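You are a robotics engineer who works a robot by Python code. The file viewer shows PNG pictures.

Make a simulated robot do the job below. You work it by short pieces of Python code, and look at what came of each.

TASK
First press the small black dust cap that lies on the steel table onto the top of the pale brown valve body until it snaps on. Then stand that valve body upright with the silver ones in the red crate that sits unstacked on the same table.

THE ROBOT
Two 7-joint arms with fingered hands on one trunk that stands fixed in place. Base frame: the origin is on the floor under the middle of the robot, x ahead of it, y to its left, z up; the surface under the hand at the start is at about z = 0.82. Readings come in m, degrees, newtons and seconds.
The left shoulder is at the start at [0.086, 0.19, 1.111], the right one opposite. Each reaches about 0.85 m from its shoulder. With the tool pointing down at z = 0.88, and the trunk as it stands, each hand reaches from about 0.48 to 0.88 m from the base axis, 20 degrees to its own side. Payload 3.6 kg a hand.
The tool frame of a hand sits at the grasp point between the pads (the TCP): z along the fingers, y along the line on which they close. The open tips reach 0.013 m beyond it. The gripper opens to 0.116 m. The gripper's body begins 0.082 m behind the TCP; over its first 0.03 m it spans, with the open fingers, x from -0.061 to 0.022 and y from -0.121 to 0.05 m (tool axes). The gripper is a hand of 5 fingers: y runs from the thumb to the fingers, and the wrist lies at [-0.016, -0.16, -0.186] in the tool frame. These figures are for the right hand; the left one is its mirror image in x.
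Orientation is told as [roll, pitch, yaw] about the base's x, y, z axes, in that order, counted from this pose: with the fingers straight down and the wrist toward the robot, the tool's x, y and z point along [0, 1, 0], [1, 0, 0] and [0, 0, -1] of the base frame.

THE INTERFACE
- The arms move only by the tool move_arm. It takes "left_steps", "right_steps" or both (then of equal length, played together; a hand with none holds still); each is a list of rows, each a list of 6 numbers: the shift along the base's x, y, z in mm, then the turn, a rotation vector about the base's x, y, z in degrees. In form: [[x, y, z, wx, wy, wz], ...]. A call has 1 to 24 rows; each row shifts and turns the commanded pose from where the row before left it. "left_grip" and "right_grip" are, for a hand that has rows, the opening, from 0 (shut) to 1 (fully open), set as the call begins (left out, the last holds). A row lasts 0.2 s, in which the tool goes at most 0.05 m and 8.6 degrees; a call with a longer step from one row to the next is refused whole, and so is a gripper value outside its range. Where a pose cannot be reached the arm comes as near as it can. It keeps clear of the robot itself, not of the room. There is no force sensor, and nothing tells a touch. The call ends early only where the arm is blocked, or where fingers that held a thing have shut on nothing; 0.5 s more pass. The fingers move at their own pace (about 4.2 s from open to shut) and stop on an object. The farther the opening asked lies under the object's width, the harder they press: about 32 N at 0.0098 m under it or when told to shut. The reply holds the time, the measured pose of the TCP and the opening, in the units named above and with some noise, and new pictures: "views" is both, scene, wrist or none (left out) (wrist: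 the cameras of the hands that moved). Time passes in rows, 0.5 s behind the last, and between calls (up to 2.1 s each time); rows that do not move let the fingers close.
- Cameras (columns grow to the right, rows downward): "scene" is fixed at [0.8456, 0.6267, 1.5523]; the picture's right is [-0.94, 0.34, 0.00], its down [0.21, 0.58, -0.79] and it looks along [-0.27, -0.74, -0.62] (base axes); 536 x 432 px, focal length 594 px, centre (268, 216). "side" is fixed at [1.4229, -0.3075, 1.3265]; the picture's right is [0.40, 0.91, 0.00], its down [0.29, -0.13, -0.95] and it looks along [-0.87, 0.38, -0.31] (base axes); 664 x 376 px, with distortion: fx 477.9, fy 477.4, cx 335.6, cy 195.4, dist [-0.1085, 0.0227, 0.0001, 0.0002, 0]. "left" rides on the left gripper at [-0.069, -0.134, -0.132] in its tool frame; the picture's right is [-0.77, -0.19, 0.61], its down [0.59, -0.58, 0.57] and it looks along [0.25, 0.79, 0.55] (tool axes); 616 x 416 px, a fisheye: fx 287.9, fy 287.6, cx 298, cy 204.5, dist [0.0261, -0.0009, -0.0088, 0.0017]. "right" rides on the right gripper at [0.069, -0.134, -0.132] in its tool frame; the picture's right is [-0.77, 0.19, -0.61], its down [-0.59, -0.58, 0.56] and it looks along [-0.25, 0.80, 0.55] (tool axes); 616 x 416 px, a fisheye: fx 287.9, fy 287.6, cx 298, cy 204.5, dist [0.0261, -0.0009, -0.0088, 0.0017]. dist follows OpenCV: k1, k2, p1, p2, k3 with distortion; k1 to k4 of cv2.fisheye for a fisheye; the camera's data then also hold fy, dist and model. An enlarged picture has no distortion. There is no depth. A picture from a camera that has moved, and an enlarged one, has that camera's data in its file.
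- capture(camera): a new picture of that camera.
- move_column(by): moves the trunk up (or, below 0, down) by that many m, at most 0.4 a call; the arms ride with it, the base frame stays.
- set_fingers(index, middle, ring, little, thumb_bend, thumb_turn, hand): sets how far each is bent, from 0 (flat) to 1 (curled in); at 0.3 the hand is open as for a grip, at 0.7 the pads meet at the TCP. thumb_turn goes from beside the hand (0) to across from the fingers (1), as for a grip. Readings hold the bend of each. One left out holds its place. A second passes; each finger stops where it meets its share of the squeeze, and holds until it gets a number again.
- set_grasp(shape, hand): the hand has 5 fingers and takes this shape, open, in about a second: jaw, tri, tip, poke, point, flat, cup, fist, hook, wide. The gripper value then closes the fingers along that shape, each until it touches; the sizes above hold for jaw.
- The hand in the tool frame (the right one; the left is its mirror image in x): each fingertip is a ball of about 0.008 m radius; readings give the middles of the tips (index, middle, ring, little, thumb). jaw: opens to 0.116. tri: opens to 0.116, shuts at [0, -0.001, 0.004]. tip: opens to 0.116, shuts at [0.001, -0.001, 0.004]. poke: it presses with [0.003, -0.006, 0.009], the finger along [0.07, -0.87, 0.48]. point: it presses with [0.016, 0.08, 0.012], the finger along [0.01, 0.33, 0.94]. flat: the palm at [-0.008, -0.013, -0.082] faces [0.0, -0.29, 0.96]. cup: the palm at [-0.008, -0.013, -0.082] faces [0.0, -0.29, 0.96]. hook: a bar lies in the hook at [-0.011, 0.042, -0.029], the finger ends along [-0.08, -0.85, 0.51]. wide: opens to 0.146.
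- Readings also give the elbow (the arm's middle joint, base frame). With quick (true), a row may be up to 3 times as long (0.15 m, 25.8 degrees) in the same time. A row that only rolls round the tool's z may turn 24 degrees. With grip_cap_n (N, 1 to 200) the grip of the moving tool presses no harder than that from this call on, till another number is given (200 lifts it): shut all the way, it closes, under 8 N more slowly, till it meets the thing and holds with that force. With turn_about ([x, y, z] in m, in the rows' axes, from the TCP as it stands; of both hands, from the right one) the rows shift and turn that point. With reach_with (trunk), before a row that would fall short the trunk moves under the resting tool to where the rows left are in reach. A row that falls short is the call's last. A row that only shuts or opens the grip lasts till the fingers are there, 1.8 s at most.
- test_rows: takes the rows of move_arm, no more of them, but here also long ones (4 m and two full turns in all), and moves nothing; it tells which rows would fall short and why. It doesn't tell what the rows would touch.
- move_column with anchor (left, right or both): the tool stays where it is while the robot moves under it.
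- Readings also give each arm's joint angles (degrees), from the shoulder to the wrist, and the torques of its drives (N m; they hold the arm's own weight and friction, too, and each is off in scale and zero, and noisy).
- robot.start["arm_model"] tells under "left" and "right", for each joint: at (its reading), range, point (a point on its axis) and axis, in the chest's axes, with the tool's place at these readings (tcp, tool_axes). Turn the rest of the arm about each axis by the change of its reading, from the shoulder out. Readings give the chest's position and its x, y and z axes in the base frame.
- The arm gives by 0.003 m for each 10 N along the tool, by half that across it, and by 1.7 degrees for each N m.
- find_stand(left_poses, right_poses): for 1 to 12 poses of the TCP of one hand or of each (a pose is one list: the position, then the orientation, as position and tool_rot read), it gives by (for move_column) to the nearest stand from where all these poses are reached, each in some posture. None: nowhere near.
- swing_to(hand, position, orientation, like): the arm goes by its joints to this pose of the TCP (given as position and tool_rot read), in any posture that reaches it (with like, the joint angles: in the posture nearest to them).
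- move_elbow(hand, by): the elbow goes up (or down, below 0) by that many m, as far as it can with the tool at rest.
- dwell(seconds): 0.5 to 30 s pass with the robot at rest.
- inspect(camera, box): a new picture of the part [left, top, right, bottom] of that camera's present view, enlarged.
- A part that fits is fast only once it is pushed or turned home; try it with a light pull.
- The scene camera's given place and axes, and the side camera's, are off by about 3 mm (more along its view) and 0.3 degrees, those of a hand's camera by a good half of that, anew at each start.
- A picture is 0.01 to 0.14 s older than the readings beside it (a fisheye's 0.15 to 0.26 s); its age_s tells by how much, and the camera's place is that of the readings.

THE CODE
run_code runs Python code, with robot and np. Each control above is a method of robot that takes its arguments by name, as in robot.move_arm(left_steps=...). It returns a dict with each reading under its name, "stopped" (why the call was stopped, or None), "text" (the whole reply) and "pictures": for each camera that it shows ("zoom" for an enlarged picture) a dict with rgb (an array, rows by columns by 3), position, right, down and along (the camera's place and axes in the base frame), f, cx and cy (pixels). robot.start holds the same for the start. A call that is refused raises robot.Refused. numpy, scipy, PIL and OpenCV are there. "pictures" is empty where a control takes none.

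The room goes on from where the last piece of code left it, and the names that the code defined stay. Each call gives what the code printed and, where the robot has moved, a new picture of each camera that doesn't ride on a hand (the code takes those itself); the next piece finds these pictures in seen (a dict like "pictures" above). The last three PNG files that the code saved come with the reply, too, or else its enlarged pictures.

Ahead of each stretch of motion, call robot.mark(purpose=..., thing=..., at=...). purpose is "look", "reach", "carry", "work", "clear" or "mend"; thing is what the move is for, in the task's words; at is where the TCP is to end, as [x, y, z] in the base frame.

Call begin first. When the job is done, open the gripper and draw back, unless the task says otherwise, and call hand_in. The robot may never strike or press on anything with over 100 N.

Request:
begin()

```text
The code runs in /workdir/runs/start0.
time: 0.0
left_position: [0.5184, 0.2992, 1.1383]
left_tool_rot: [0.0, 0.0, 0.1]
left_finger_gap: 0.1158
left_shape: jaw
left_bend: [0.3, 0.3, 0.3, 0.3, 0.3, 0.98]
left_fingertips: [[-0.0088, 0.066, 0.0049], [0.0102, 0.0664, 0.005], [0.0275, 0.0653, 0.0007], [0.0434, 0.0655, -0.0195], [0.0014, -0.0671, 0.0041]]
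left_joint angles: [59.1, 67.5, 9.9, 116.1, 65.5, -111.5, 33.6]
left_joint torques: [11.29, 8.82, 4.61, -0.42, -0.78, 1.25, 0.24]
left_elbow: [0.2673, 0.4441, 1.0829]
right_position: [0.5387, -0.2598, 1.1228]
right_tool_rot: [0.0, 0.0, 0.0]
right_finger_gap: 0.1158
right_shape: jaw
right_bend: [0.3, 0.3, 0.3, 0.3, 0.3, 0.98]
right_fingertips: [[0.009, 0.0658, 0.0052], [-0.0097, 0.0666, 0.0047], [-0.0281, 0.0666, -0.0006], [-0.0435, 0.0659, -0.0202], [-0.0005, -0.0671, 0.0042]]
right_joint angles: [63.5, 70.7, -3.6, 117.3, 66.3, -103.7, 41.9]
right_joint torques: [13.14, 5.94, 8.38, -0.06, -0.61, 1.11, -0.01]
right_elbow: [0.2672, -0.4436, 1.1014]
trunk travel left (down, up): [-0.3, 0.462]
chest position: [0.0476, 0.0001, 1.1078]
chest axes: [[0.9871, -0.0002, -0.1602], [0.0002, 1.0, 0.0], [0.1602, 0.0, 0.9871]]
at 0 s; pictures: scene, side
```

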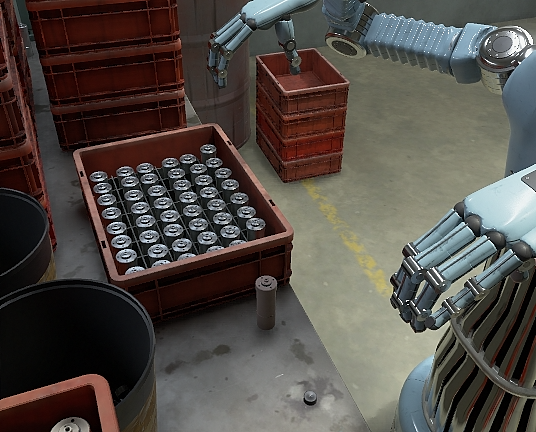

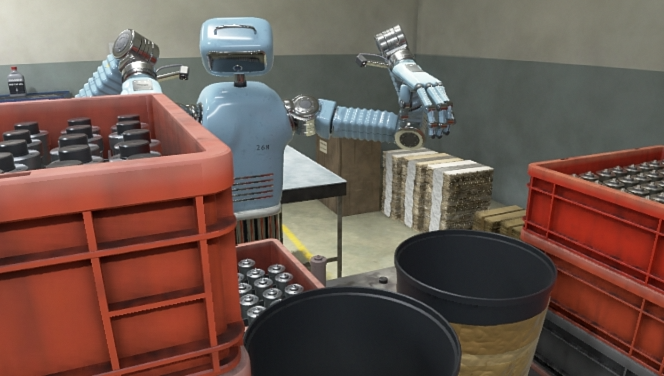

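```python
from PIL import Image
import cv2, json
print(robot.start.keys())
def save(p,name,s=1):
    im=Image.fromarray(p['rgb'])
    if s!=1: im=im.resize((int(im.width*s),int(im.height*s)),Image.LANCZOS)
    im.save(name)
z1=robot.inspect(camera='scene',box=[230,260,310,340])
z2=robot.inspect(camera='scene',box=[280,370,340,425])
z3=robot.inspect(camera='scene',box=[60,110,310,330])
for i,z in enumerate([z1,z2,z3]):
    p=z['pictures']['zoom']; print({k:v for k,v in p.items() if k!='rgb'},p['rgb'].shape); save(p,f'z{i}.png')
print(robot.start['arm_model'])
```

```text
dict_keys(['stopped', 'text', 'time', 'left_position', 'left_tool_rot', 'left_finger_gap', 'left_shape', 'left_bend', 'left_fingertips', 'left_joint angles', 'left_joint torques', 'left_elbow', 'right_position', 'right_tool_rot', 'right_finger_gap', 'right_shape', 'right_bend', 'right_fingertips', 'right_joint angles', 'right_joint torques', 'right_elbow', 'trunk travel left (down, up)', 'chest position', 'chest axes', 'pictures', 'arm_model'])
{'position': array([0.8456, 0.6267, 1.5523]), 'right': array([-0.9411,  0.3382,  0.    ]), 'down': array([ 0.2084,  0.5798, -0.7877]), 'along': array([-0.2664, -0.7413, -0.6161]), 'f': 3204.7, 'cx': 257.2, 'cy': -237.6, 'age_s': 0.026} (432, 536, 3)
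{'position': array([0.8456, 0.6267, 1.5523]), 'right': array([-0.9411,  0.3382,  0.    ]), 'down': array([ 0.2084,  0.5798, -0.7877]), 'along': array([-0.2664, -0.7413, -0.6161]), 'f': 4661.3, 'cx': -61.9, 'cy': -1209.6, 'age_s': 0.026} (432, 536, 3)
{'position': array([0.8456, 0.6267, 1.5523]), 'right': array([-0.9411,  0.3382,  0.    ]), 'down': array([ 0.2084,  0.5798, -0.7877]), 'along': array([-0.2664, -0.7413, -0.6161]), 'f': 1165.3, 'cx': 431.0, 'cy': 208.1, 'age_s': 0.026} (432, 536, 3)
{'left': {'at': [59.07, 67.46, 9.87, 116.13, 65.53, -111.52, 33.58], 'range': [[-66.0, 170.0], [-23.0, 147.0], [-147.0, 147.0], [2.0, 144.0], [-164.0, 164.0], [-115.0, 115.0], [-172.0, 172.0]], 'point': [[0.0196, 0.1246, 0.0001], [0.0368, 0.1897, 0.0094], [0.0881, 0.2676, 0.0013], [0.2193, 0.4444, 0.0089], [0.249, 0.4167, 0.0966], [0.2708, 0.3159, 0.2631], [0.317, 0.3159, 0.2333]], 'axis': [[0.0001, -0.9553, -0.2955], [0.5138, -0.2535, 0.8196], [-0.5482, -0.8319, 0.0864], [0.7382, -0.5299, -0.4174], [-0.1113, 0.5146, -0.8502], [-0.2997, -0.8331, -0.465], [-0.8406, 0.0001, 0.5416]], 'slides': [False, False, False, False, False, False, False], 'tcp': [0.4587, 0.2997, 0.1047], 'tool_axes': [[0.0002, 1.0, 0.0], [0.9871, -0.0002, 0.16], [0.16, 0.0, -0.9871]]}, 'right': {'at': [63.51, 70.73, -3.62, 117.28, 66.35, -103.72, 41.85], 'range': [[-66.0, 170.0], [-23.0, 147.0], [-147.0, 147.0], [2.0, 144.0], [-164.0, 164.0], [-115.0, 115.0], [-172.0, 172.0]], 'point': [[0.0196, -0.1246, 0.0001], [0.0376, -0.1893, 0.0107], [0.0873, -0.2686, 0.0093], [0.2178, -0.445, 0.0299], [0.2558, -0.4032, 0.1083], [0.2934, -0.2762, 0.2526], [0.3397, -0.2762, 0.2228]], 'axis': [[-0.0001, -0.9553, 0.2955], [-0.4458, -0.2645, -0.8552], [0.5318, -0.8467, -0.0153], [-0.6905, -0.444, 0.5711], [0.192, 0.6486, 0.7365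], [0.3618, -0.7444, 0.5612], [0.8407, 0.0003, -0.5416]], 'slides': [False, False, False, False, False, False, False], 'tcp': [0.4813, -0.2599, 0.0942], 'tool_axes': [[-0.0006, 1.0, -0.0004], [0.9871, 0.0007, 0.1601], [0.1601, -0.0003, -0.9871]]}}
at 0 s; pictures: z0.png, z1.png, z2.png
```

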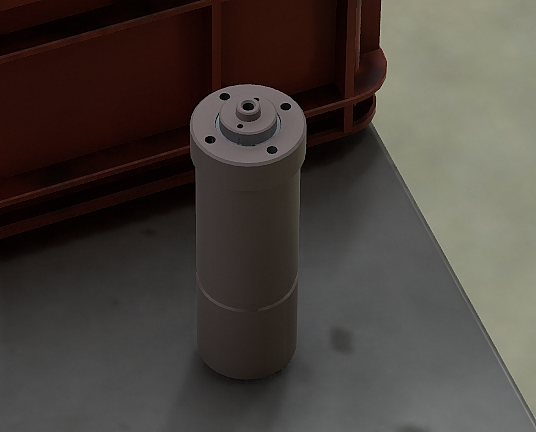

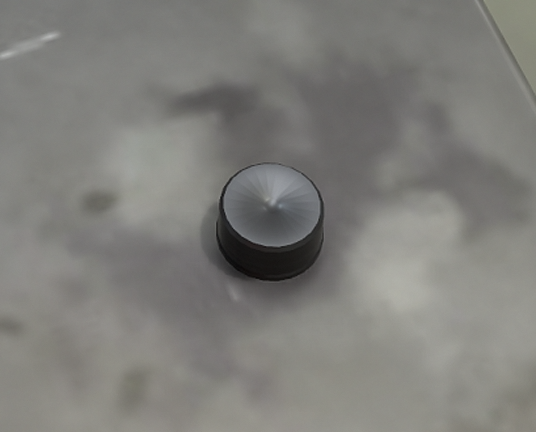

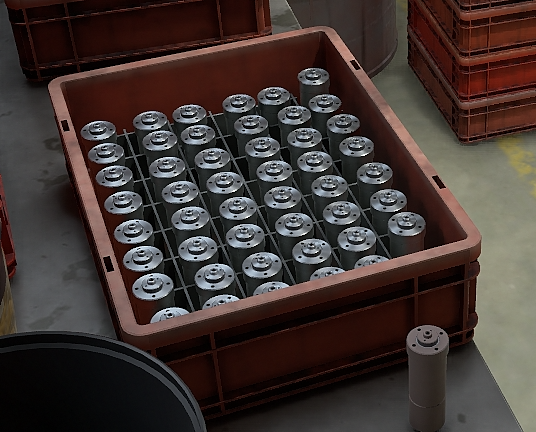

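```python
L=robot.capture(camera='left')['pictures']['left']; R=robot.capture(camera='right')['pictures']['right']
for p in (L,R): print({k:v for k,v in p.items() if k!='rgb'})
save(L,'L.png',2); save(R,'R.png',2)
zs=robot.inspect(camera='side',box=[230,225,410,335])['pictures']['zoom']; save(zs,'zs.png',1.5)
print({k:v for k,v in zs.items() if k!='rgb'})
```

```text
{'position': array([0.3836, 0.2307, 1.2703]), 'right': array([-0.1876, -0.7691, -0.6109]), 'down': array([-0.5766,  0.5897, -0.5655]), 'along': array([ 0.7952,  0.2462, -0.5542]), 'f': 287.9, 'cx': 298.0, 'cy': 204.5, 'fy': 287.6, 'dist': array([ 0.0261, -0.0009, -0.0088,  0.0017]), 'model': 'fisheye', 'age_s': 0.217}
{'position': array([ 0.4045, -0.1915,  1.2564]), 'right': array([ 0.1883, -0.768 ,  0.6121]), 'down': array([-0.5763, -0.5911, -0.5643]), 'along': array([ 0.7952, -0.2465, -0.5539]), 'f': 287.9, 'cx': 298.0, 'cy': 204.5, 'fy': 287.6, 'dist': array([ 0.0261, -0.0009, -0.0088,  0.0017]), 'model': 'fisheye', 'age_s': 0.202}
{'position': array([ 1.4229, -0.3075,  1.3265]), 'right': array([0.4036, 0.9149, 0.    ]), 'down': array([ 0.2852, -0.1258, -0.9502]), 'along': array([-0.8694,  0.3835, -0.3117]), 'f': 1604.6, 'cx': 385.5, 'cy': -99.5, 'age_s': 0.029}
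at 0 s; pictures: L.png, R.png, zs.png
```

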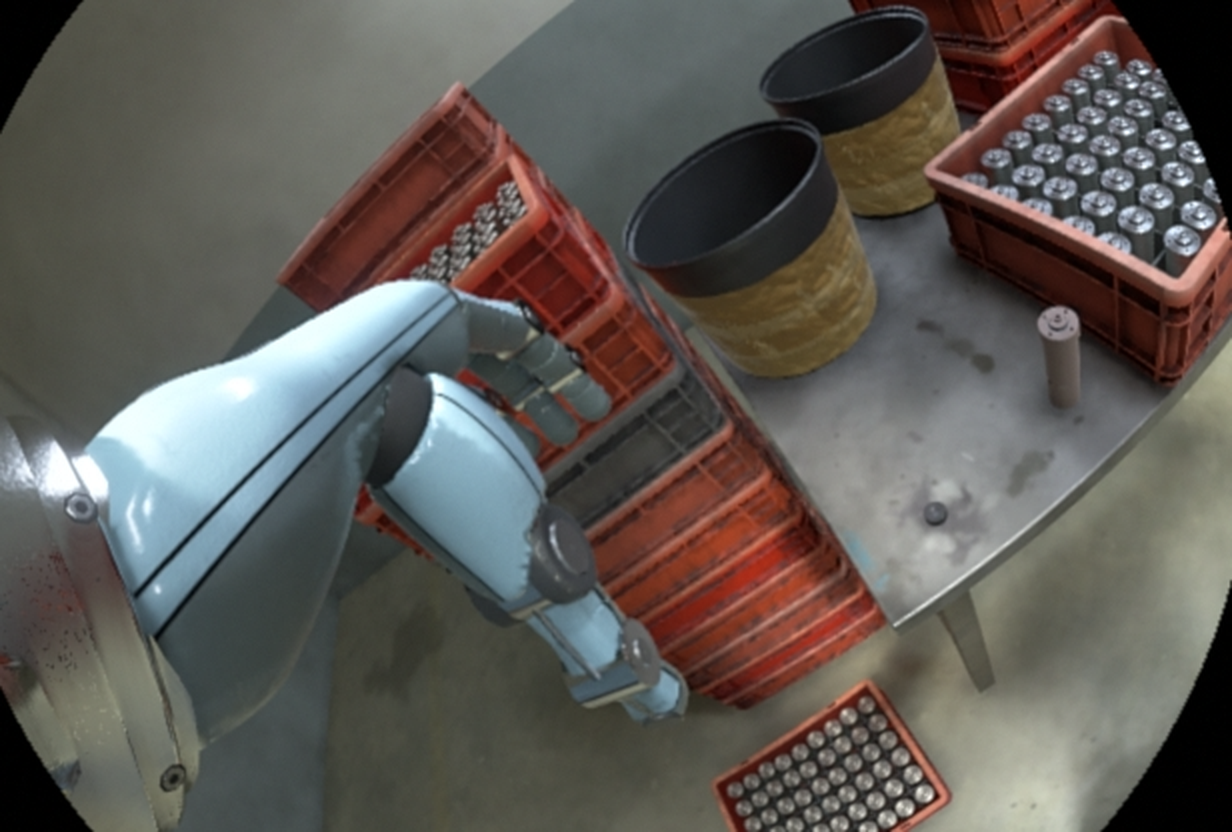

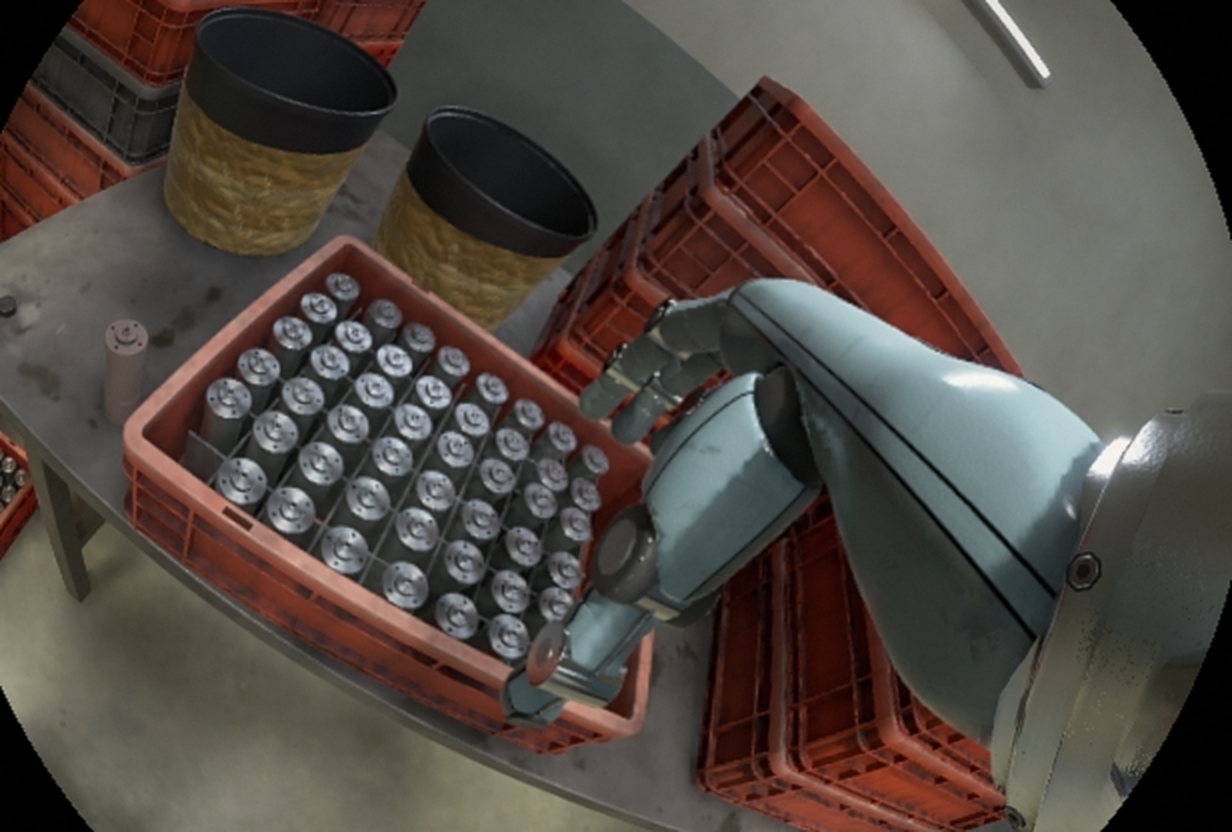

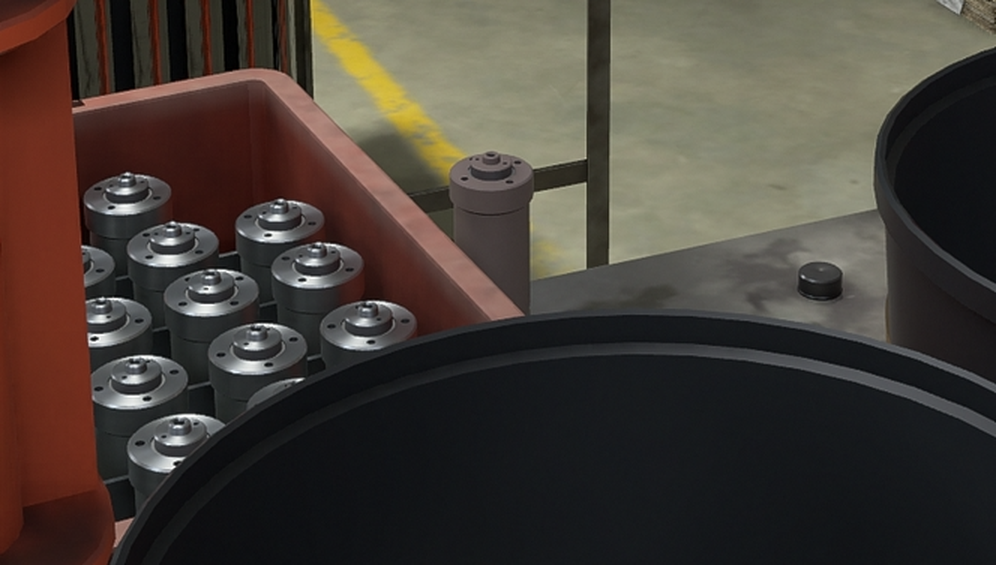

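```python
def ray(p,u,v):
    f=p['f']; fy=p.get('fy',f)
    if p.get('model')=='fisheye':
        K=np.array([[f,0,p['cx']],[0,fy,p['cy']],[0,0,1.]])
        xy=cv2.fisheye.undistortPoints(np.array([[[u,v]]],float),K,np.array(p['dist'],float))[0,0]
    elif p.get('dist') is not None:
        K=np.array([[f,0,p['cx']],[0,fy,p['cy']],[0,0,1.]])
        xy=cv2.undistortPoints(np.array([[[u,v]]],float),K,np.array(p['dist'],float))[0,0]
    else: xy=((u-p['cx'])/f,(v-p['cy'])/fy)
    d=xy[0]*np.array(p['right'])+xy[1]*np.array(p['down'])+np.array(p['along'])
    return np.array(p['position'],float),d/np.linalg.norm(d)
def proj(p,P):
    P=np.atleast_2d(np.array(P,float))-p['position']
    c=np.stack([P@p['right'],P@p['down'],P@p['along']],1)
    f=p['f']; fy=p.get('fy',f)
    K=np.array([[f,0,p['cx']],[0,fy,p['cy']],[0,0,1.]])
    if p.get('model')=='fisheye':
        r=np.hypot(c[:,0],c[:,1]); th=np.arctan2(r,c[:,2]); k=p['dist']
        td=th*(1+k[0]*th**2+k[1]*th**4+k[2]*th**6+k[3]*th**8)
        return np.stack([f*td*c[:,0]/r+p['cx'],fy*td*c[:,1]/r+p['cy']],1)
    d=np.array(p['dist'],float) if p.get('dist') is not None else np.zeros(5)
    return cv2.projectPoints(c,np.zeros(3),np.zeros(3),K,d)[0][:,0]
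def tri(rays):
    A=np.zeros((3,3));b=np.zeros(3)
    for o,d in rays:
        M=np.eye(3)-np.outer(d,d);A+=M;b+=M@o
    x=np.linalg.solve(A,b)
    return x,[round(float(np.linalg.norm(np.cross(x-o,d)))*1000,1) for o,d in rays]
def atz(p,u,v,z):
    o,d=ray(p,u,v); return o+d*(z-o[2])/d[2]
def zoom(cam,box,name=None,s=1.5):
    p=robot.inspect(camera=cam,box=box)['pictures']['zoom']
    if name: save(p,name,s)
    return p
sb=zoom('side',[300,248,336,284],'a.png',1.5)
lb=zoom('left',[495,145,565,210],'b.png',1.5)
rb=zoom('right',[28,150,98,220],'c.png',1.5)
for p in (sb,lb,rb): print({k:v for k,v in p.items() if k!='rgb'},p['rgb'].shape)
```

```text
{'position': array([ 1.4229, -0.3075,  1.3265]), 'right': array([0.4036, 0.9149, 0.    ]), 'down': array([ 0.2852, -0.1258, -0.9502]), 'along': array([-0.8694,  0.3835, -0.3117]), 'f': 4947.5, 'cx': 515.1, 'cy': -545.7, 'age_s': 0.029} (377, 664, 3)
{'position': array([0.3836, 0.2307, 1.2703]), 'right': array([-0.1876, -0.7691, -0.6109]), 'down': array([-0.5766,  0.5897, -0.5655]), 'along': array([ 0.7952,  0.2462, -0.5542]), 'f': 1192.7, 'cx': -958.3, 'cy': 467.4, 'age_s': 0.217} (616, 616, 3)
{'position': array([ 0.4045, -0.1915,  1.2564]), 'right': array([ 0.1883, -0.768 ,  0.6121]), 'down': array([-0.5763, -0.5911, -0.5643]), 'along': array([ 0.7952, -0.2465, -0.5539]), 'f': 1179.4, 'cx': 1584.4, 'cy': 423.2, 'age_s': 0.202} (616, 616, 3)
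at 0 s; pictures: a.png, b.png, c.png
```

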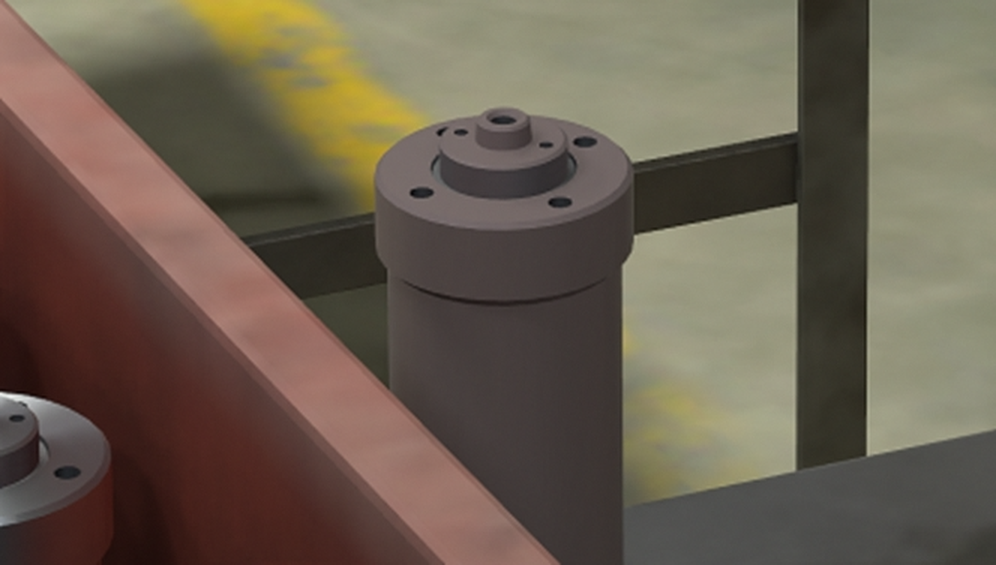

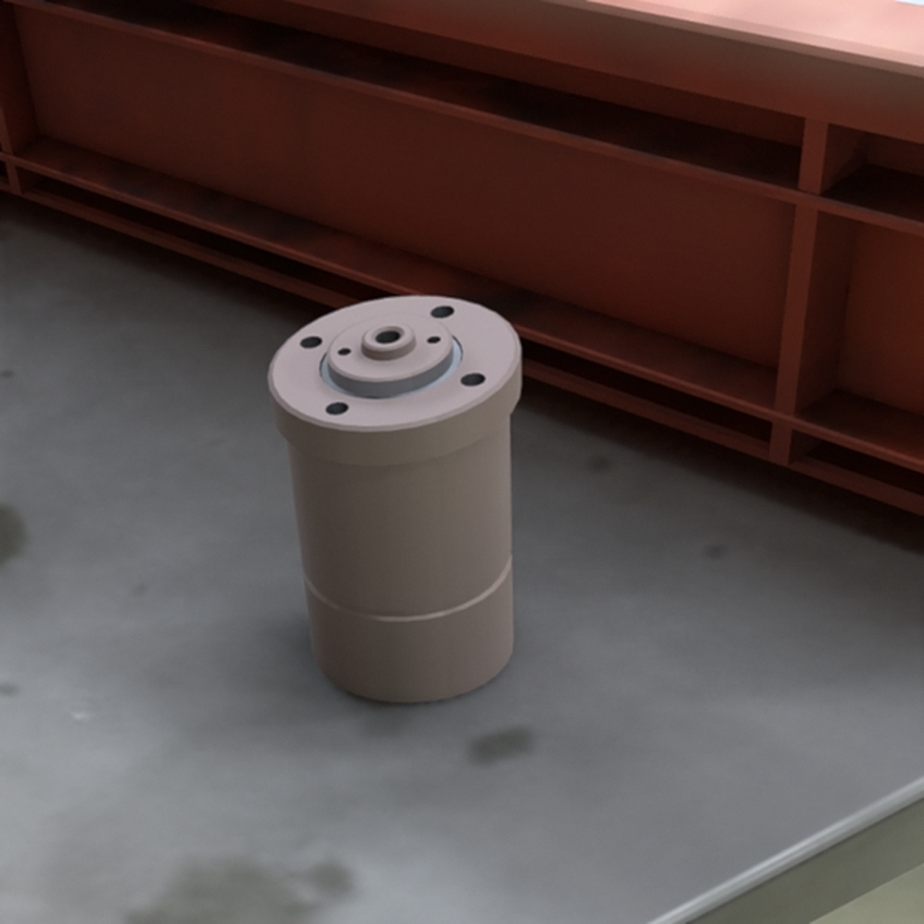

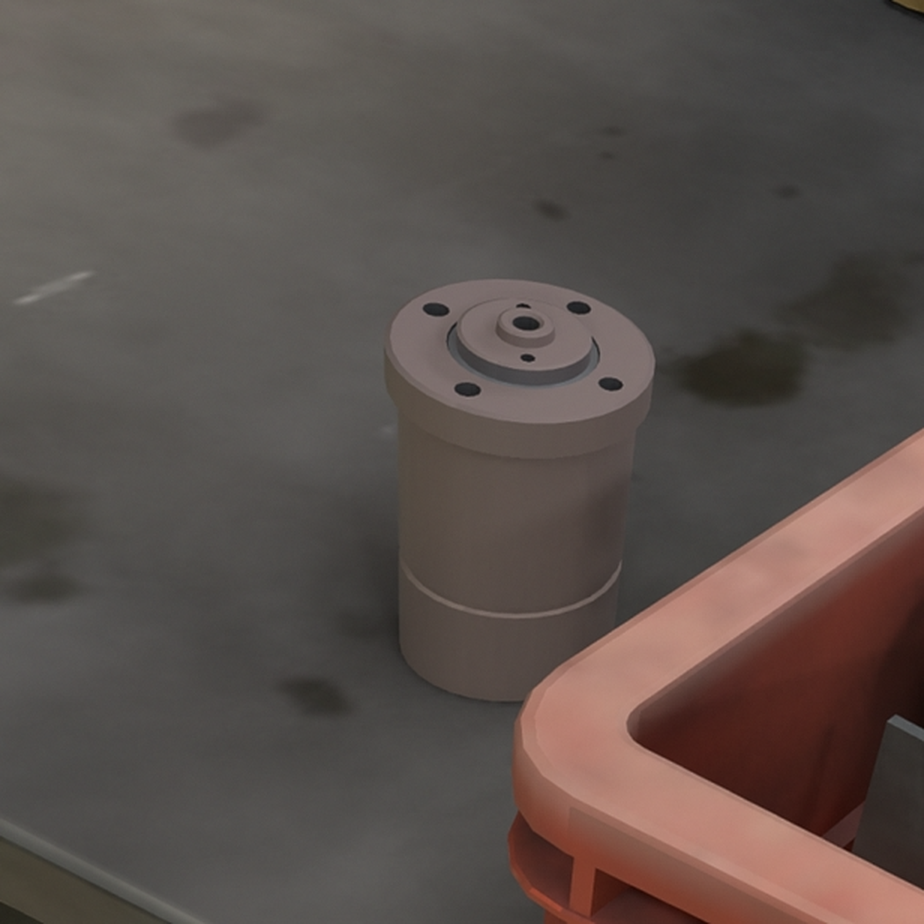

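```python
def S(u,v,s=1.5): return ((u+.5)/s-.5,(v+.5)/s-.5)
cb=z1['pictures']['zoom']
rs=[ray(cb,248,105.5),ray(sb,*S(503,120)),ray(lb,*S(388,336)),ray(rb,*S(526,323))]
print(tri(rs)); print(tri(rs[:2]),tri(rs[2:]))
sc=zoom('side',[368,268,398,292],'a.png',1.5)
lc=zoom('left',[447,237,487,277],'b.png',1.5)
rc=zoom('right',[0,138,30,168],'c.png',1.5)
for p in (sc,lc,rc): print({k:v for k,v in p.items() if k in('f','cx','cy')},p['rgb'].shape)
```

```text
(array([0.62327866, 0.01076594, 0.91769106]), [3.6, 3.0, 1.0, 3.2])
(array([0.62540724, 0.00847519, 0.91830301]), [2.2, 2.2]) (array([0.62145339, 0.01281572, 0.91866723]), [0.9, 0.9])
{'f': 6842.6, 'cx': -350.0, 'cy': -1029.9} (377, 664, 3)
{'f': 2297.9, 'cx': -1238.9, 'cy': -177.8} (616, 616, 3)
{'f': 1727.8, 'cx': 2881.4, 'cy': 784.1} (616, 616, 3)
at 0 s; pictures: a.png, b.png, c.png
```

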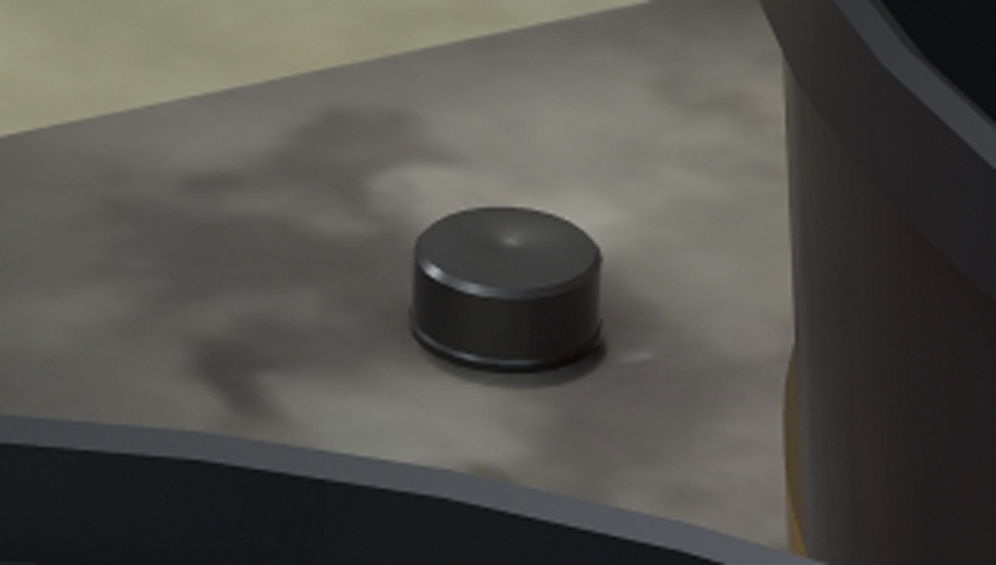

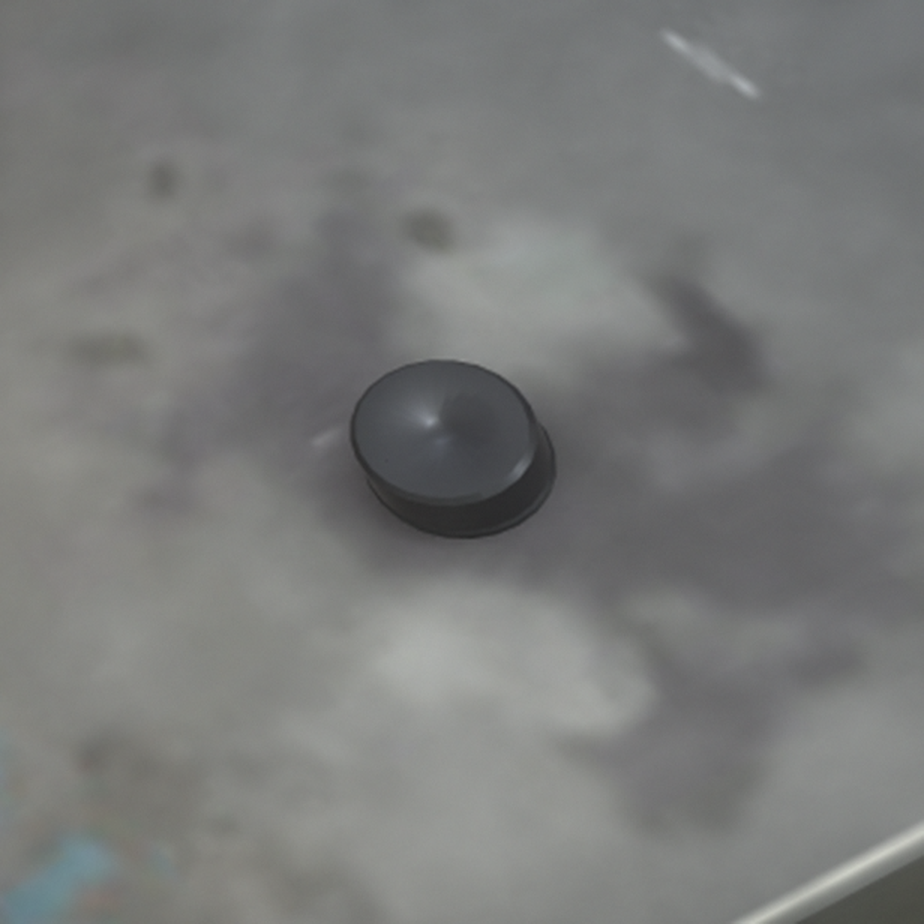

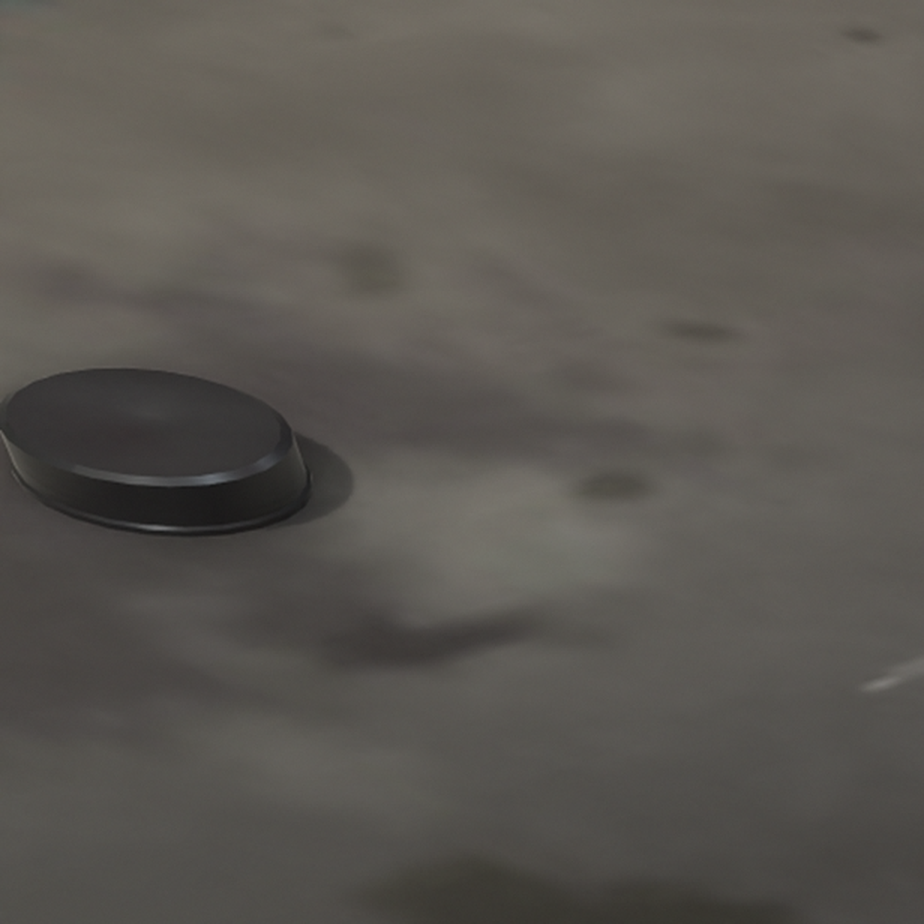

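```python
cc=z2['pictures']['zoom']
rs=[ray(cc,271.5,205),ray(sc,*S(508,248)),ray(lc,*S(443,429)),ray(rc,*S(146,421))]
print(tri(rs)); print(tri(rs[:2]),tri(rs[2:]))
rk=zoom('right',[60,170,190,290],'a.png',1.5)
lk=zoom('left',[540,70,616,160],'b.png',1.5)
ck=zoom('scene',[205,190,300,270],'c.png',1.5)
```

```text
(array([0.61187304, 0.16836784, 0.82763062]), [4.4, 3.2, 1.4, 3.1])
(array([0.61424508, 0.16591118, 0.8280285 ]), [2.8, 2.8]) (array([0.60992993, 0.1699447 , 0.82921739]), [0.5, 0.5])
at 0 s; pictures: a.png, b.png, c.png
```

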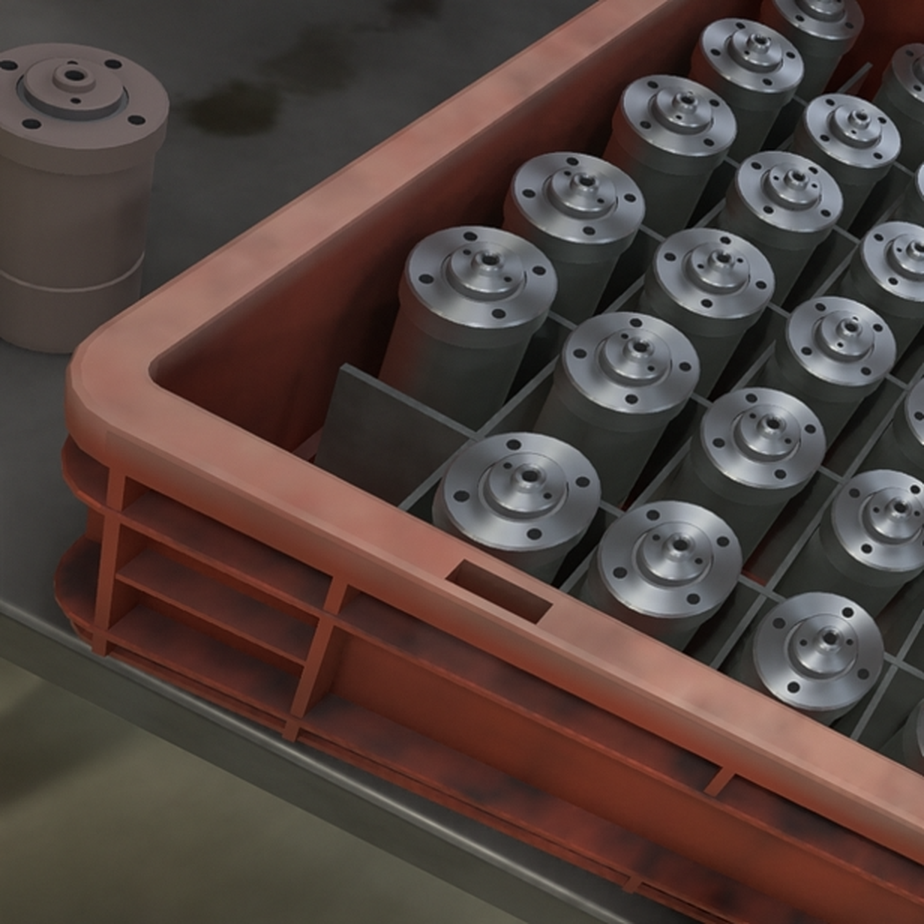

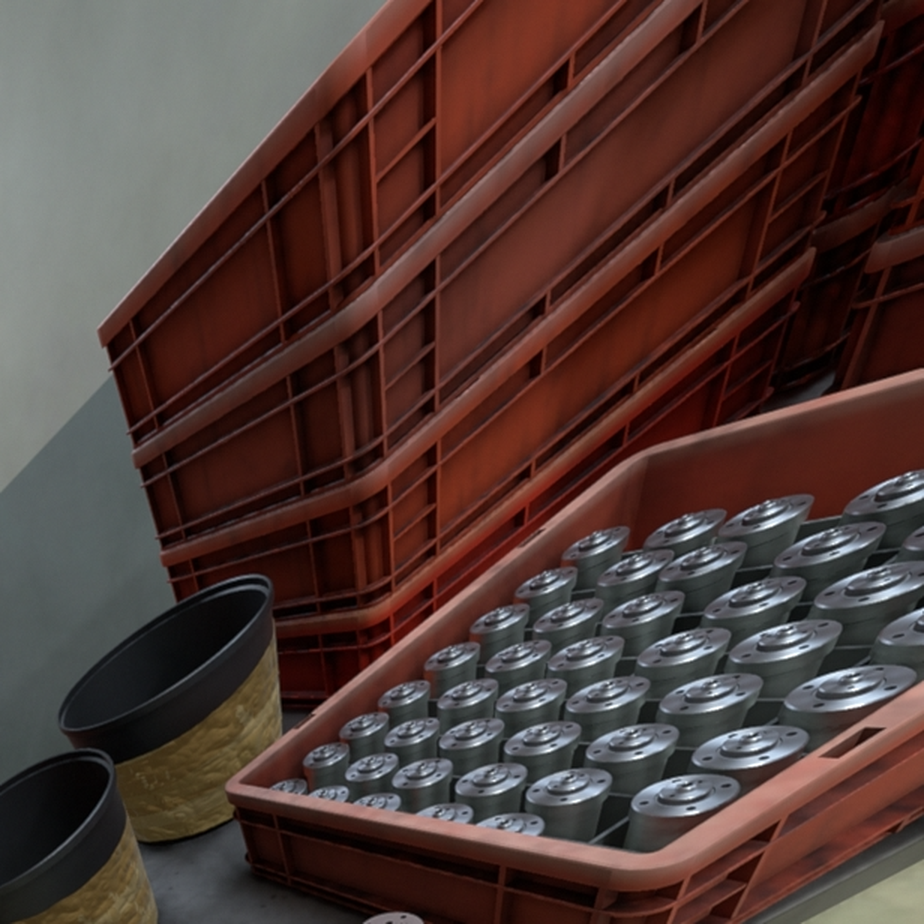

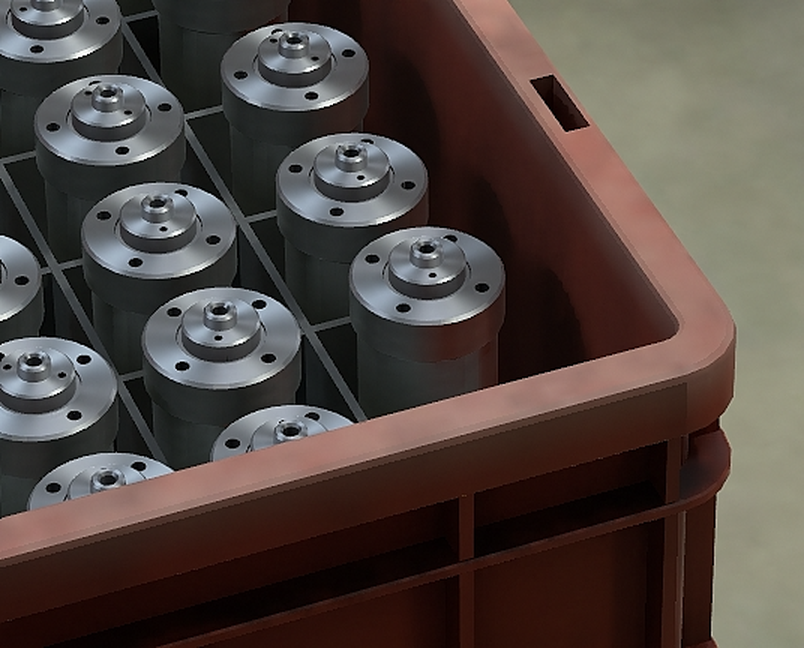

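```python
np.set_printoptions(precision=4,suppress=True)
# A: col0,row1 ; B: col1,row0 ; C: col1,row1 ; D: col0,row2; E: col2,row0; F: col0,row3; G col1,row2; H col2,row1
obs={
'A':[(rk,S(528,476)),(ck,S(426,248)),(lk,S(690,784)),(zs,S(279,203))],
'B':[(rk,S(489,260)),(ck,S(290,430)),(lk,S(514,818)),(zs,S(368,306))],
'C':[(rk,S(641,347)),(ck,S(219,309)),(lk,S(573,776)),(zs,S(317,247))],
'D':[(rk,S(681,545)),(ck,S(351,153)),(lk,S(755,736))],
'E':[(rk,S(586,181)),(ck,S(106,479))],
'F':[(rk,S(831,638)),(ck,S(294,40))],
'G':[(rk,S(774,423)),(ck,S(156,203))],
'H':[(rk,S(724,257)),(ck,S(32,359))],
}
for k,o in obs.items():
    P,e=tri([ray(p,*uv) for p,uv in o[:2]])
    print(k,P,e,'side',(proj(zs,P)[0]+.5)*1.5-.5,'left',(proj(lk,P)[0]+.5)*1.5-.5)
# slot corners on rim
for a,b in [((465,560),(566,131)),((445,579),(591,126)),((553,604),(529,79)),((535,624),(553,74))]:
    print(tri([ray(rk,*S(*a)),ray(ck,*S(*b))]))
```

```text
A [ 0.5948 -0.1257  0.9205] [3.3, 3.3] side [137.3828 183.9525] left [681.5955 787.6143]
B [ 0.6398 -0.0789  0.9209] [3.1, 3.1] side [290.992  209.6389] left [501.233  823.9434]
C [ 0.6423 -0.1207  0.9207] [3.0, 3.0] side [182.732  233.7506] left [565.4023 779.2408]
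D [ 0.5997 -0.1632  0.9201] [2.9, 2.9] side [ 41.7354 208.1974] left [746.2051 739.5789]
E [ 0.6789 -0.0767  0.9209] [3.1, 3.1] side [329.5324 253.6285] left [435.5617 812.8522]
F [ 0.5989 -0.2071  0.92  ] [2.8, 2.8] side [-78.73  229.538] left [846.3079 680.27  ]
G [ 0.6446 -0.1598  0.9205] [2.9, 2.9] side [ 77.4005 257.7081] left [628.3157 735.3918]
H [ 0.6833 -0.1174  0.9212] [3.0, 3.0] side [222.4368 280.4599] left [487.5132 772.1947]
(array([ 0.5611, -0.1331,  0.9379]), [2.9, 2.9])
(array([ 0.5555, -0.1331,  0.9379]), [2.8, 2.8])
(array([ 0.5623, -0.1528,  0.938 ]), [3.0, 3.0])
(array([ 0.5567, -0.153 ,  0.9379]), [3.0, 3.0])
at 0 s; pictures: none, as the robot has not moved
```

```python
zc=z3['pictures']['zoom']
tops=[(99,126),(105,149),(113,174),(123,198),(133,227),(143,253),(152,282),(150,117),(160,137),(168,164),(179,188),(190,213),(198,244),(215,272),(189,110),(197,131),(212,155),(225,179),(238,205),(245,232),(262,260),(239,99),(251,121),(262,144),(275,167),(283,194),(295,221),(312,247),(273,92),(294,111),(305,134),(314,157),(329,183),(342,209),(357,235),(313,72),(324,99),(343,120),(356,142),(374,169),(388,197),(406,219)]
P0=[atz(zc,u,v,0.918) for u,v in tops]
print(atz(ck,*S(426,248),0.918),P0[-1])
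SC=robot.start['pictures']['scene']; SD=robot.start['pictures']['side']
print({k:v for k,v in SD.items() if k!='rgb'})
rk2=zoom('right',[95,125,315,345],'a.png',2)
im=np.array(Image.open('a.png'))
off=np.array([0.5948,-0.1257,0.9205])-P0[-1]
for P in P0:
    u=(proj(rk2,P+off)[0]+.5)*2-.5
    cv2.circle(im,(int(u[0]),int(u[1])),3,(0,255,0),-1)
Image.fromarray(im).save('a.png')
```

```text
[ 0.596  -0.1318  0.918 ] [ 0.5971 -0.1293  0.918 ]
{'position': array([ 1.4229, -0.3075,  1.3265]), 'right': array([0.4036, 0.9149, 0.    ]), 'down': array([ 0.2852, -0.1258, -0.9502]), 'along': array([-0.8694,  0.3835, -0.3117]), 'f': 477.9, 'cx': 335.6, 'cy': 195.4, 'fy': 477.4, 'dist': array([-0.1085,  0.0227,  0.0001,  0.0002,  0.    ]), 'model': 'radial', 'age_s': 0.029}
at 0 s; pictures: a.png
```

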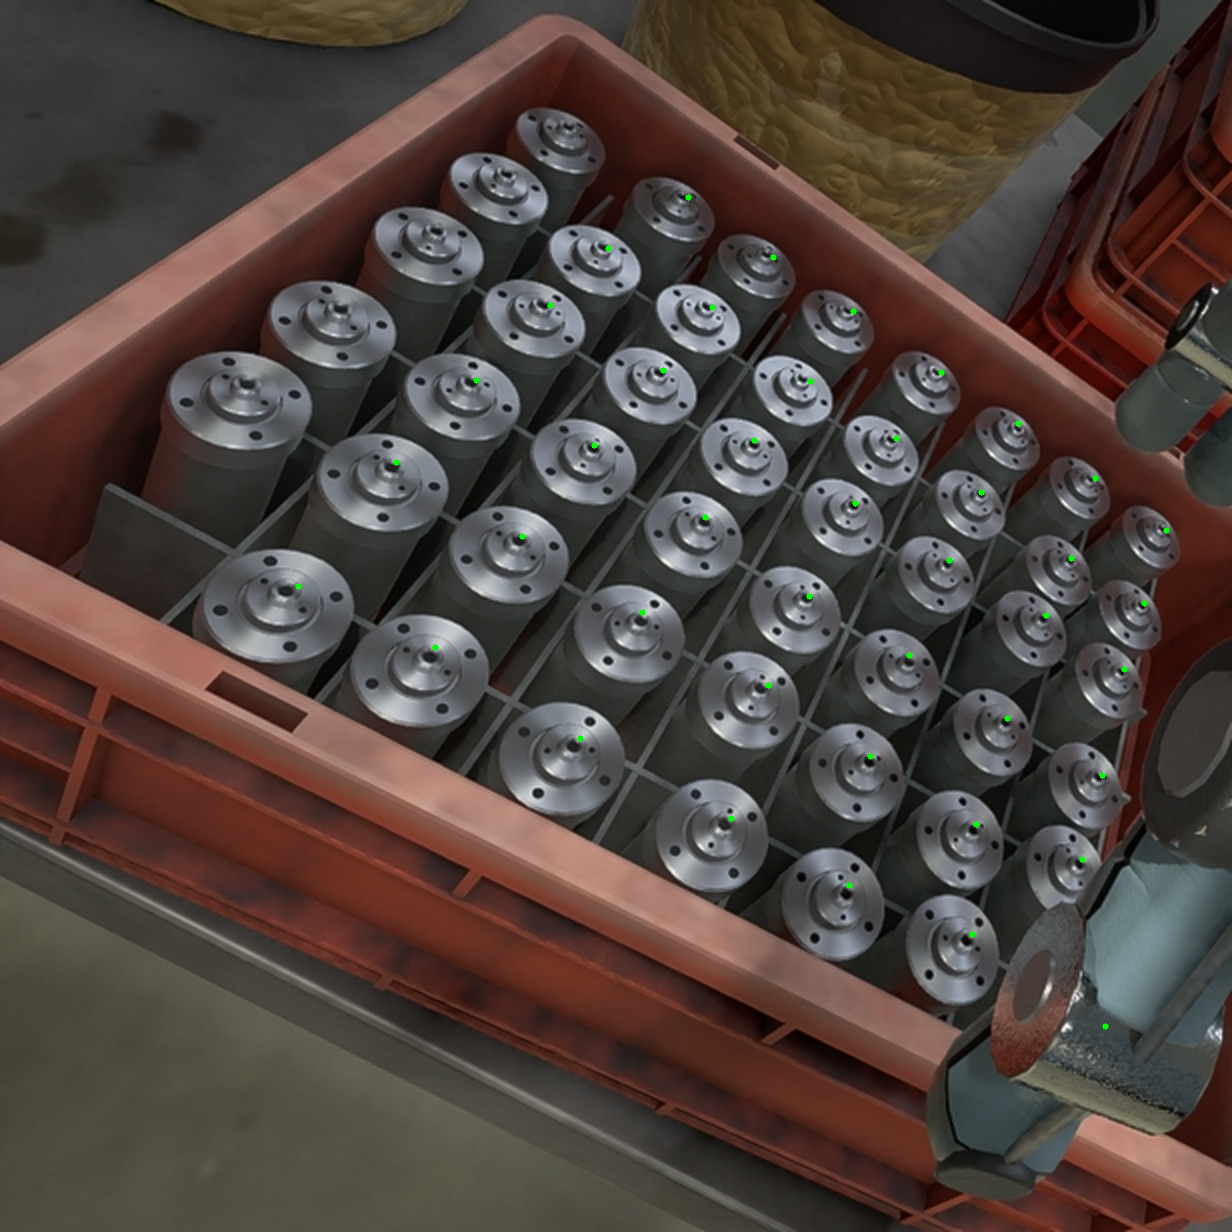

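```python
cams={'scene':SC,'side':SD,'left':L,'right':R}
def zoom_at(cam,P,half_m,base=None):
    base=base or cams[cam]
    c=proj(base,P)[0]; d=np.linalg.norm(np.array(P)-base['position'])
    h=max(half_m/d*base['f'],8)
    H,W=base['rgb'].shape[:2]
    box=[int(max(0,c[0]-h)),int(max(0,c[1]-h)),int(min(W,c[0]+h+1)),int(min(H,c[1]+h+1))]
    return robot.inspect(camera=cam,box=box)['pictures']['zoom']
def rectify(p,C,half,n=200,ex=(0,-1,0),ey=(-1,0,0)):
    g=(np.arange(n)-(n-1)/2)/(n/2)*half
    U,V=np.meshgrid(g,g)
    pts=np.array(C)+U[...,None]*np.array(ex)+V[...,None]*np.array(ey)
    uv=proj(p,pts.reshape(-1,3)).reshape(n,n,2).astype(np.float32)
    return cv2.remap(p['rgb'],uv[...,0],uv[...,1],cv2.INTER_CUBIC),pts
sel=[41,34,27,20,13,6,0,14,24,37,39,3]
pts0=[P0[i]+np.array([-0.0025,0.004,0.002]) for i in sel]+[np.array([0.6398,-0.0789,0.92]),np.array([0.6789,-0.0767,0.92]),np.array([0.6233,0.0108,0.9177])]
Z={}
rows=[]
for cam in cams:
    row=[]
    for j,P in enumerate(pts0):
        try:
            p=zoom_at(cam,P,0.035); im,pts=rectify(p,P,0.012,120); Z[cam,j]=(p,im,pts)
        except Exception as e: im=np.zeros((120,120,3),np.uint8)
        row.append(im)
    rows.append(np.hstack(row))
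Image.fromarray(np.vstack(rows)).save('a.png')
```

```text
at 0 s; pictures: a.png
```

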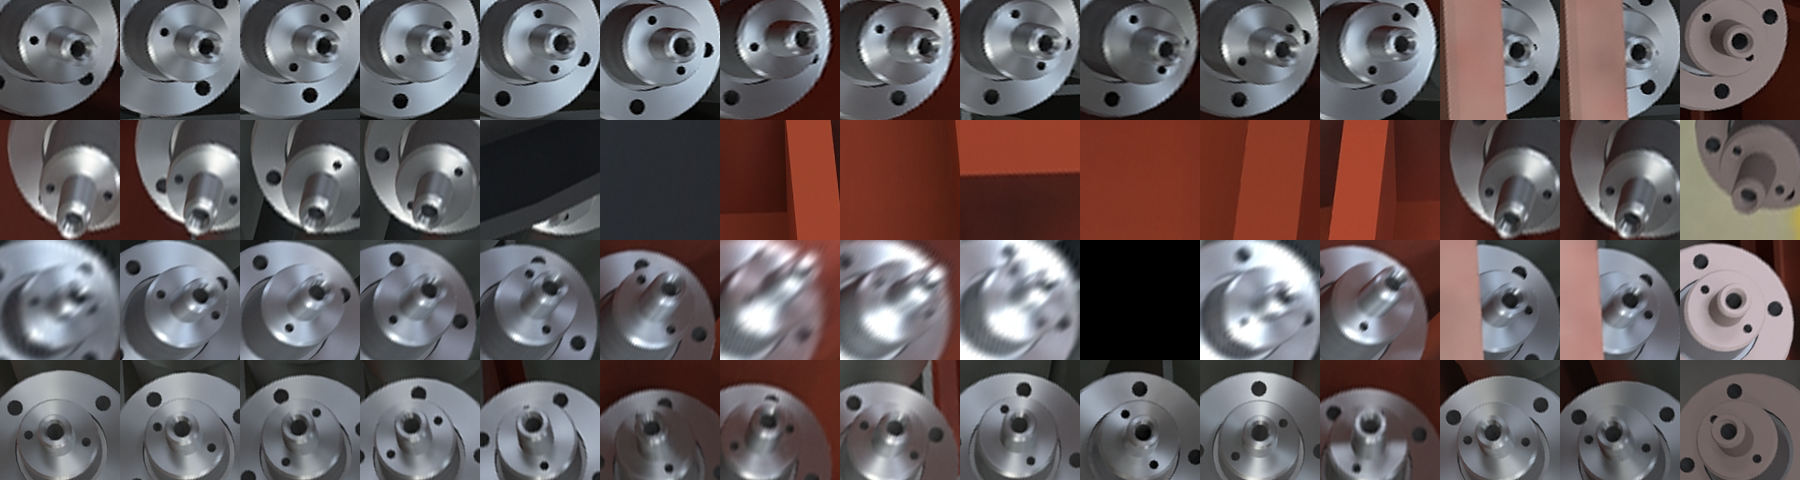

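```python
from scipy.optimize import least_squares
from scipy.spatial.transform import Rotation as Rot
man={'scene':{0:(77,48),1:(206,47),2:(324,46),3:(439,44),4:(563,44),5:(684,47),6:(801,39),7:(926,47),8:(1047,46),9:(1167,50),10:(1282,50),11:(1403,45),12:(1517,50),13:(1638,51),14:(1739,41)},
'side':{0:(74,219),1:(200,216),2:(316,214),3:(428,213),12:(1510,219),13:(1631,220),14:(1748,194)},
'left':{1:(201,296),2:(317,293),3:(429,291),4:(551,288),5:(670,288),11:(1395,283),12:(1513,299),13:(1631,300),14:(1733,300)},
'right':{0:(55,431),1:(182,429),2:(299,427),3:(411,425),4:(533,424),5:(652,428),6:(768,422),7:(895,428),8:(1019,425),9:(1143,432),10:(1260,432),11:(1372,425),12:(1493,432),13:(1613,433),14:(1728,431)}}
OB=[] # cam, point id, unit direction (nominal)
for ci,cam in enumerate(cams):
    for j,(u,v) in man[cam].items():
        p,im,pts=Z[cam,j]; Q=pts[v-120*ci,u-120*j]; d=Q-p['position']; OB.append((cam,j,np.array(p['position']),d/np.linalg.norm(d)))
for cam,r in zip(cams,[ray(cc,271.5,205),ray(sc,*S(508,248)),ray(lc,*S(443,429)),ray(rc,*S(146,421))]): OB.append((cam,15,r[0],r[1]))
X0=np.array(pts0+[[0.612,0.168,0.828]])
cl=list(cams)
def res(x):
    c=x[:24].reshape(4,6); X=x[24:].reshape(-1,3); r=[]
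    for cam,j,o,d in OB:
        k=cl.index(cam); dd=Rot.from_rotvec(c[k,3:]).apply(d)
        r+=list(np.cross(X[j]-o-c[k,:3],dd)/0.0002)
    for k,cam in enumerate(cl):
        s=1 if k<2 else .55
        r+=list(c[k,:3]/(0.0025*s))+list(c[k,3:]/np.radians(0.25*s))
    r+=list((X[:14,2]-X[:14,2].mean())/0.0002)
    return np.array(r)
so=least_squares(res,np.r_[np.zeros(24),X0.ravel()])
CC={cam:so.x[6*k:6*k+6] for k,cam in enumerate(cl)}
for cam in cl: print(cam,CC[cam][:3]*1000,np.degrees(CC[cam][3:]))
X=so.x[24:].reshape(-1,3); print(X,so.cost)
cov=np.linalg.inv(so.jac.T@so.jac); print(np.sqrt(np.diag(cov))[-6:])
def fix(p,cam):
    q=dict(p); c=CC[cam]; Rr=Rot.from_rotvec(c[3:])
    q['position']=np.array(p['position'])+c[:3]
    for k in('right','down','along'): q[k]=Rr.apply(np.array(p[k]))
    return q
```

```text
scene [-1.6694  1.138  -0.0435] [0.058  0.3349 0.0058]
side [ 0.2636  1.1797 -1.2073] [ 0.1736  0.0238 -0.0928]
left [ 0.1061 -0.2127 -0.2596] [ 0.0965  0.0159 -0.1298]
right [ 0.3192 -0.4884  0.6379] [-0.0396 -0.0421 -0.0006]
[[ 0.5921 -0.1255  0.9221]
 [ 0.639  -0.1202  0.9221]
 [ 0.6798 -0.1171  0.9221]
 [ 0.7237 -0.1134  0.9222]
 [ 0.7638 -0.112   0.9222]
 [ 0.8139 -0.1169  0.9222]
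 [ 0.8273 -0.3612  0.9221]
 [ 0.7387 -0.3612  0.9222]
 [ 0.6819 -0.2398  0.9223]
 [ 0.5998 -0.2943  0.9222]
 [ 0.5958 -0.2062  0.9221]
 [ 0.8206 -0.2383  0.9222]
 [ 0.6369 -0.0788  0.9222]
 [ 0.6757 -0.0766  0.9221]
 [ 0.6218  0.0126  0.9182]
 [ 0.6106  0.17    0.8285]] 9.015333891805483
[0.001  0.001  0.0012 0.001  0.001  0.0014]
at 0 s; pictures: none, as the robot has not moved
```

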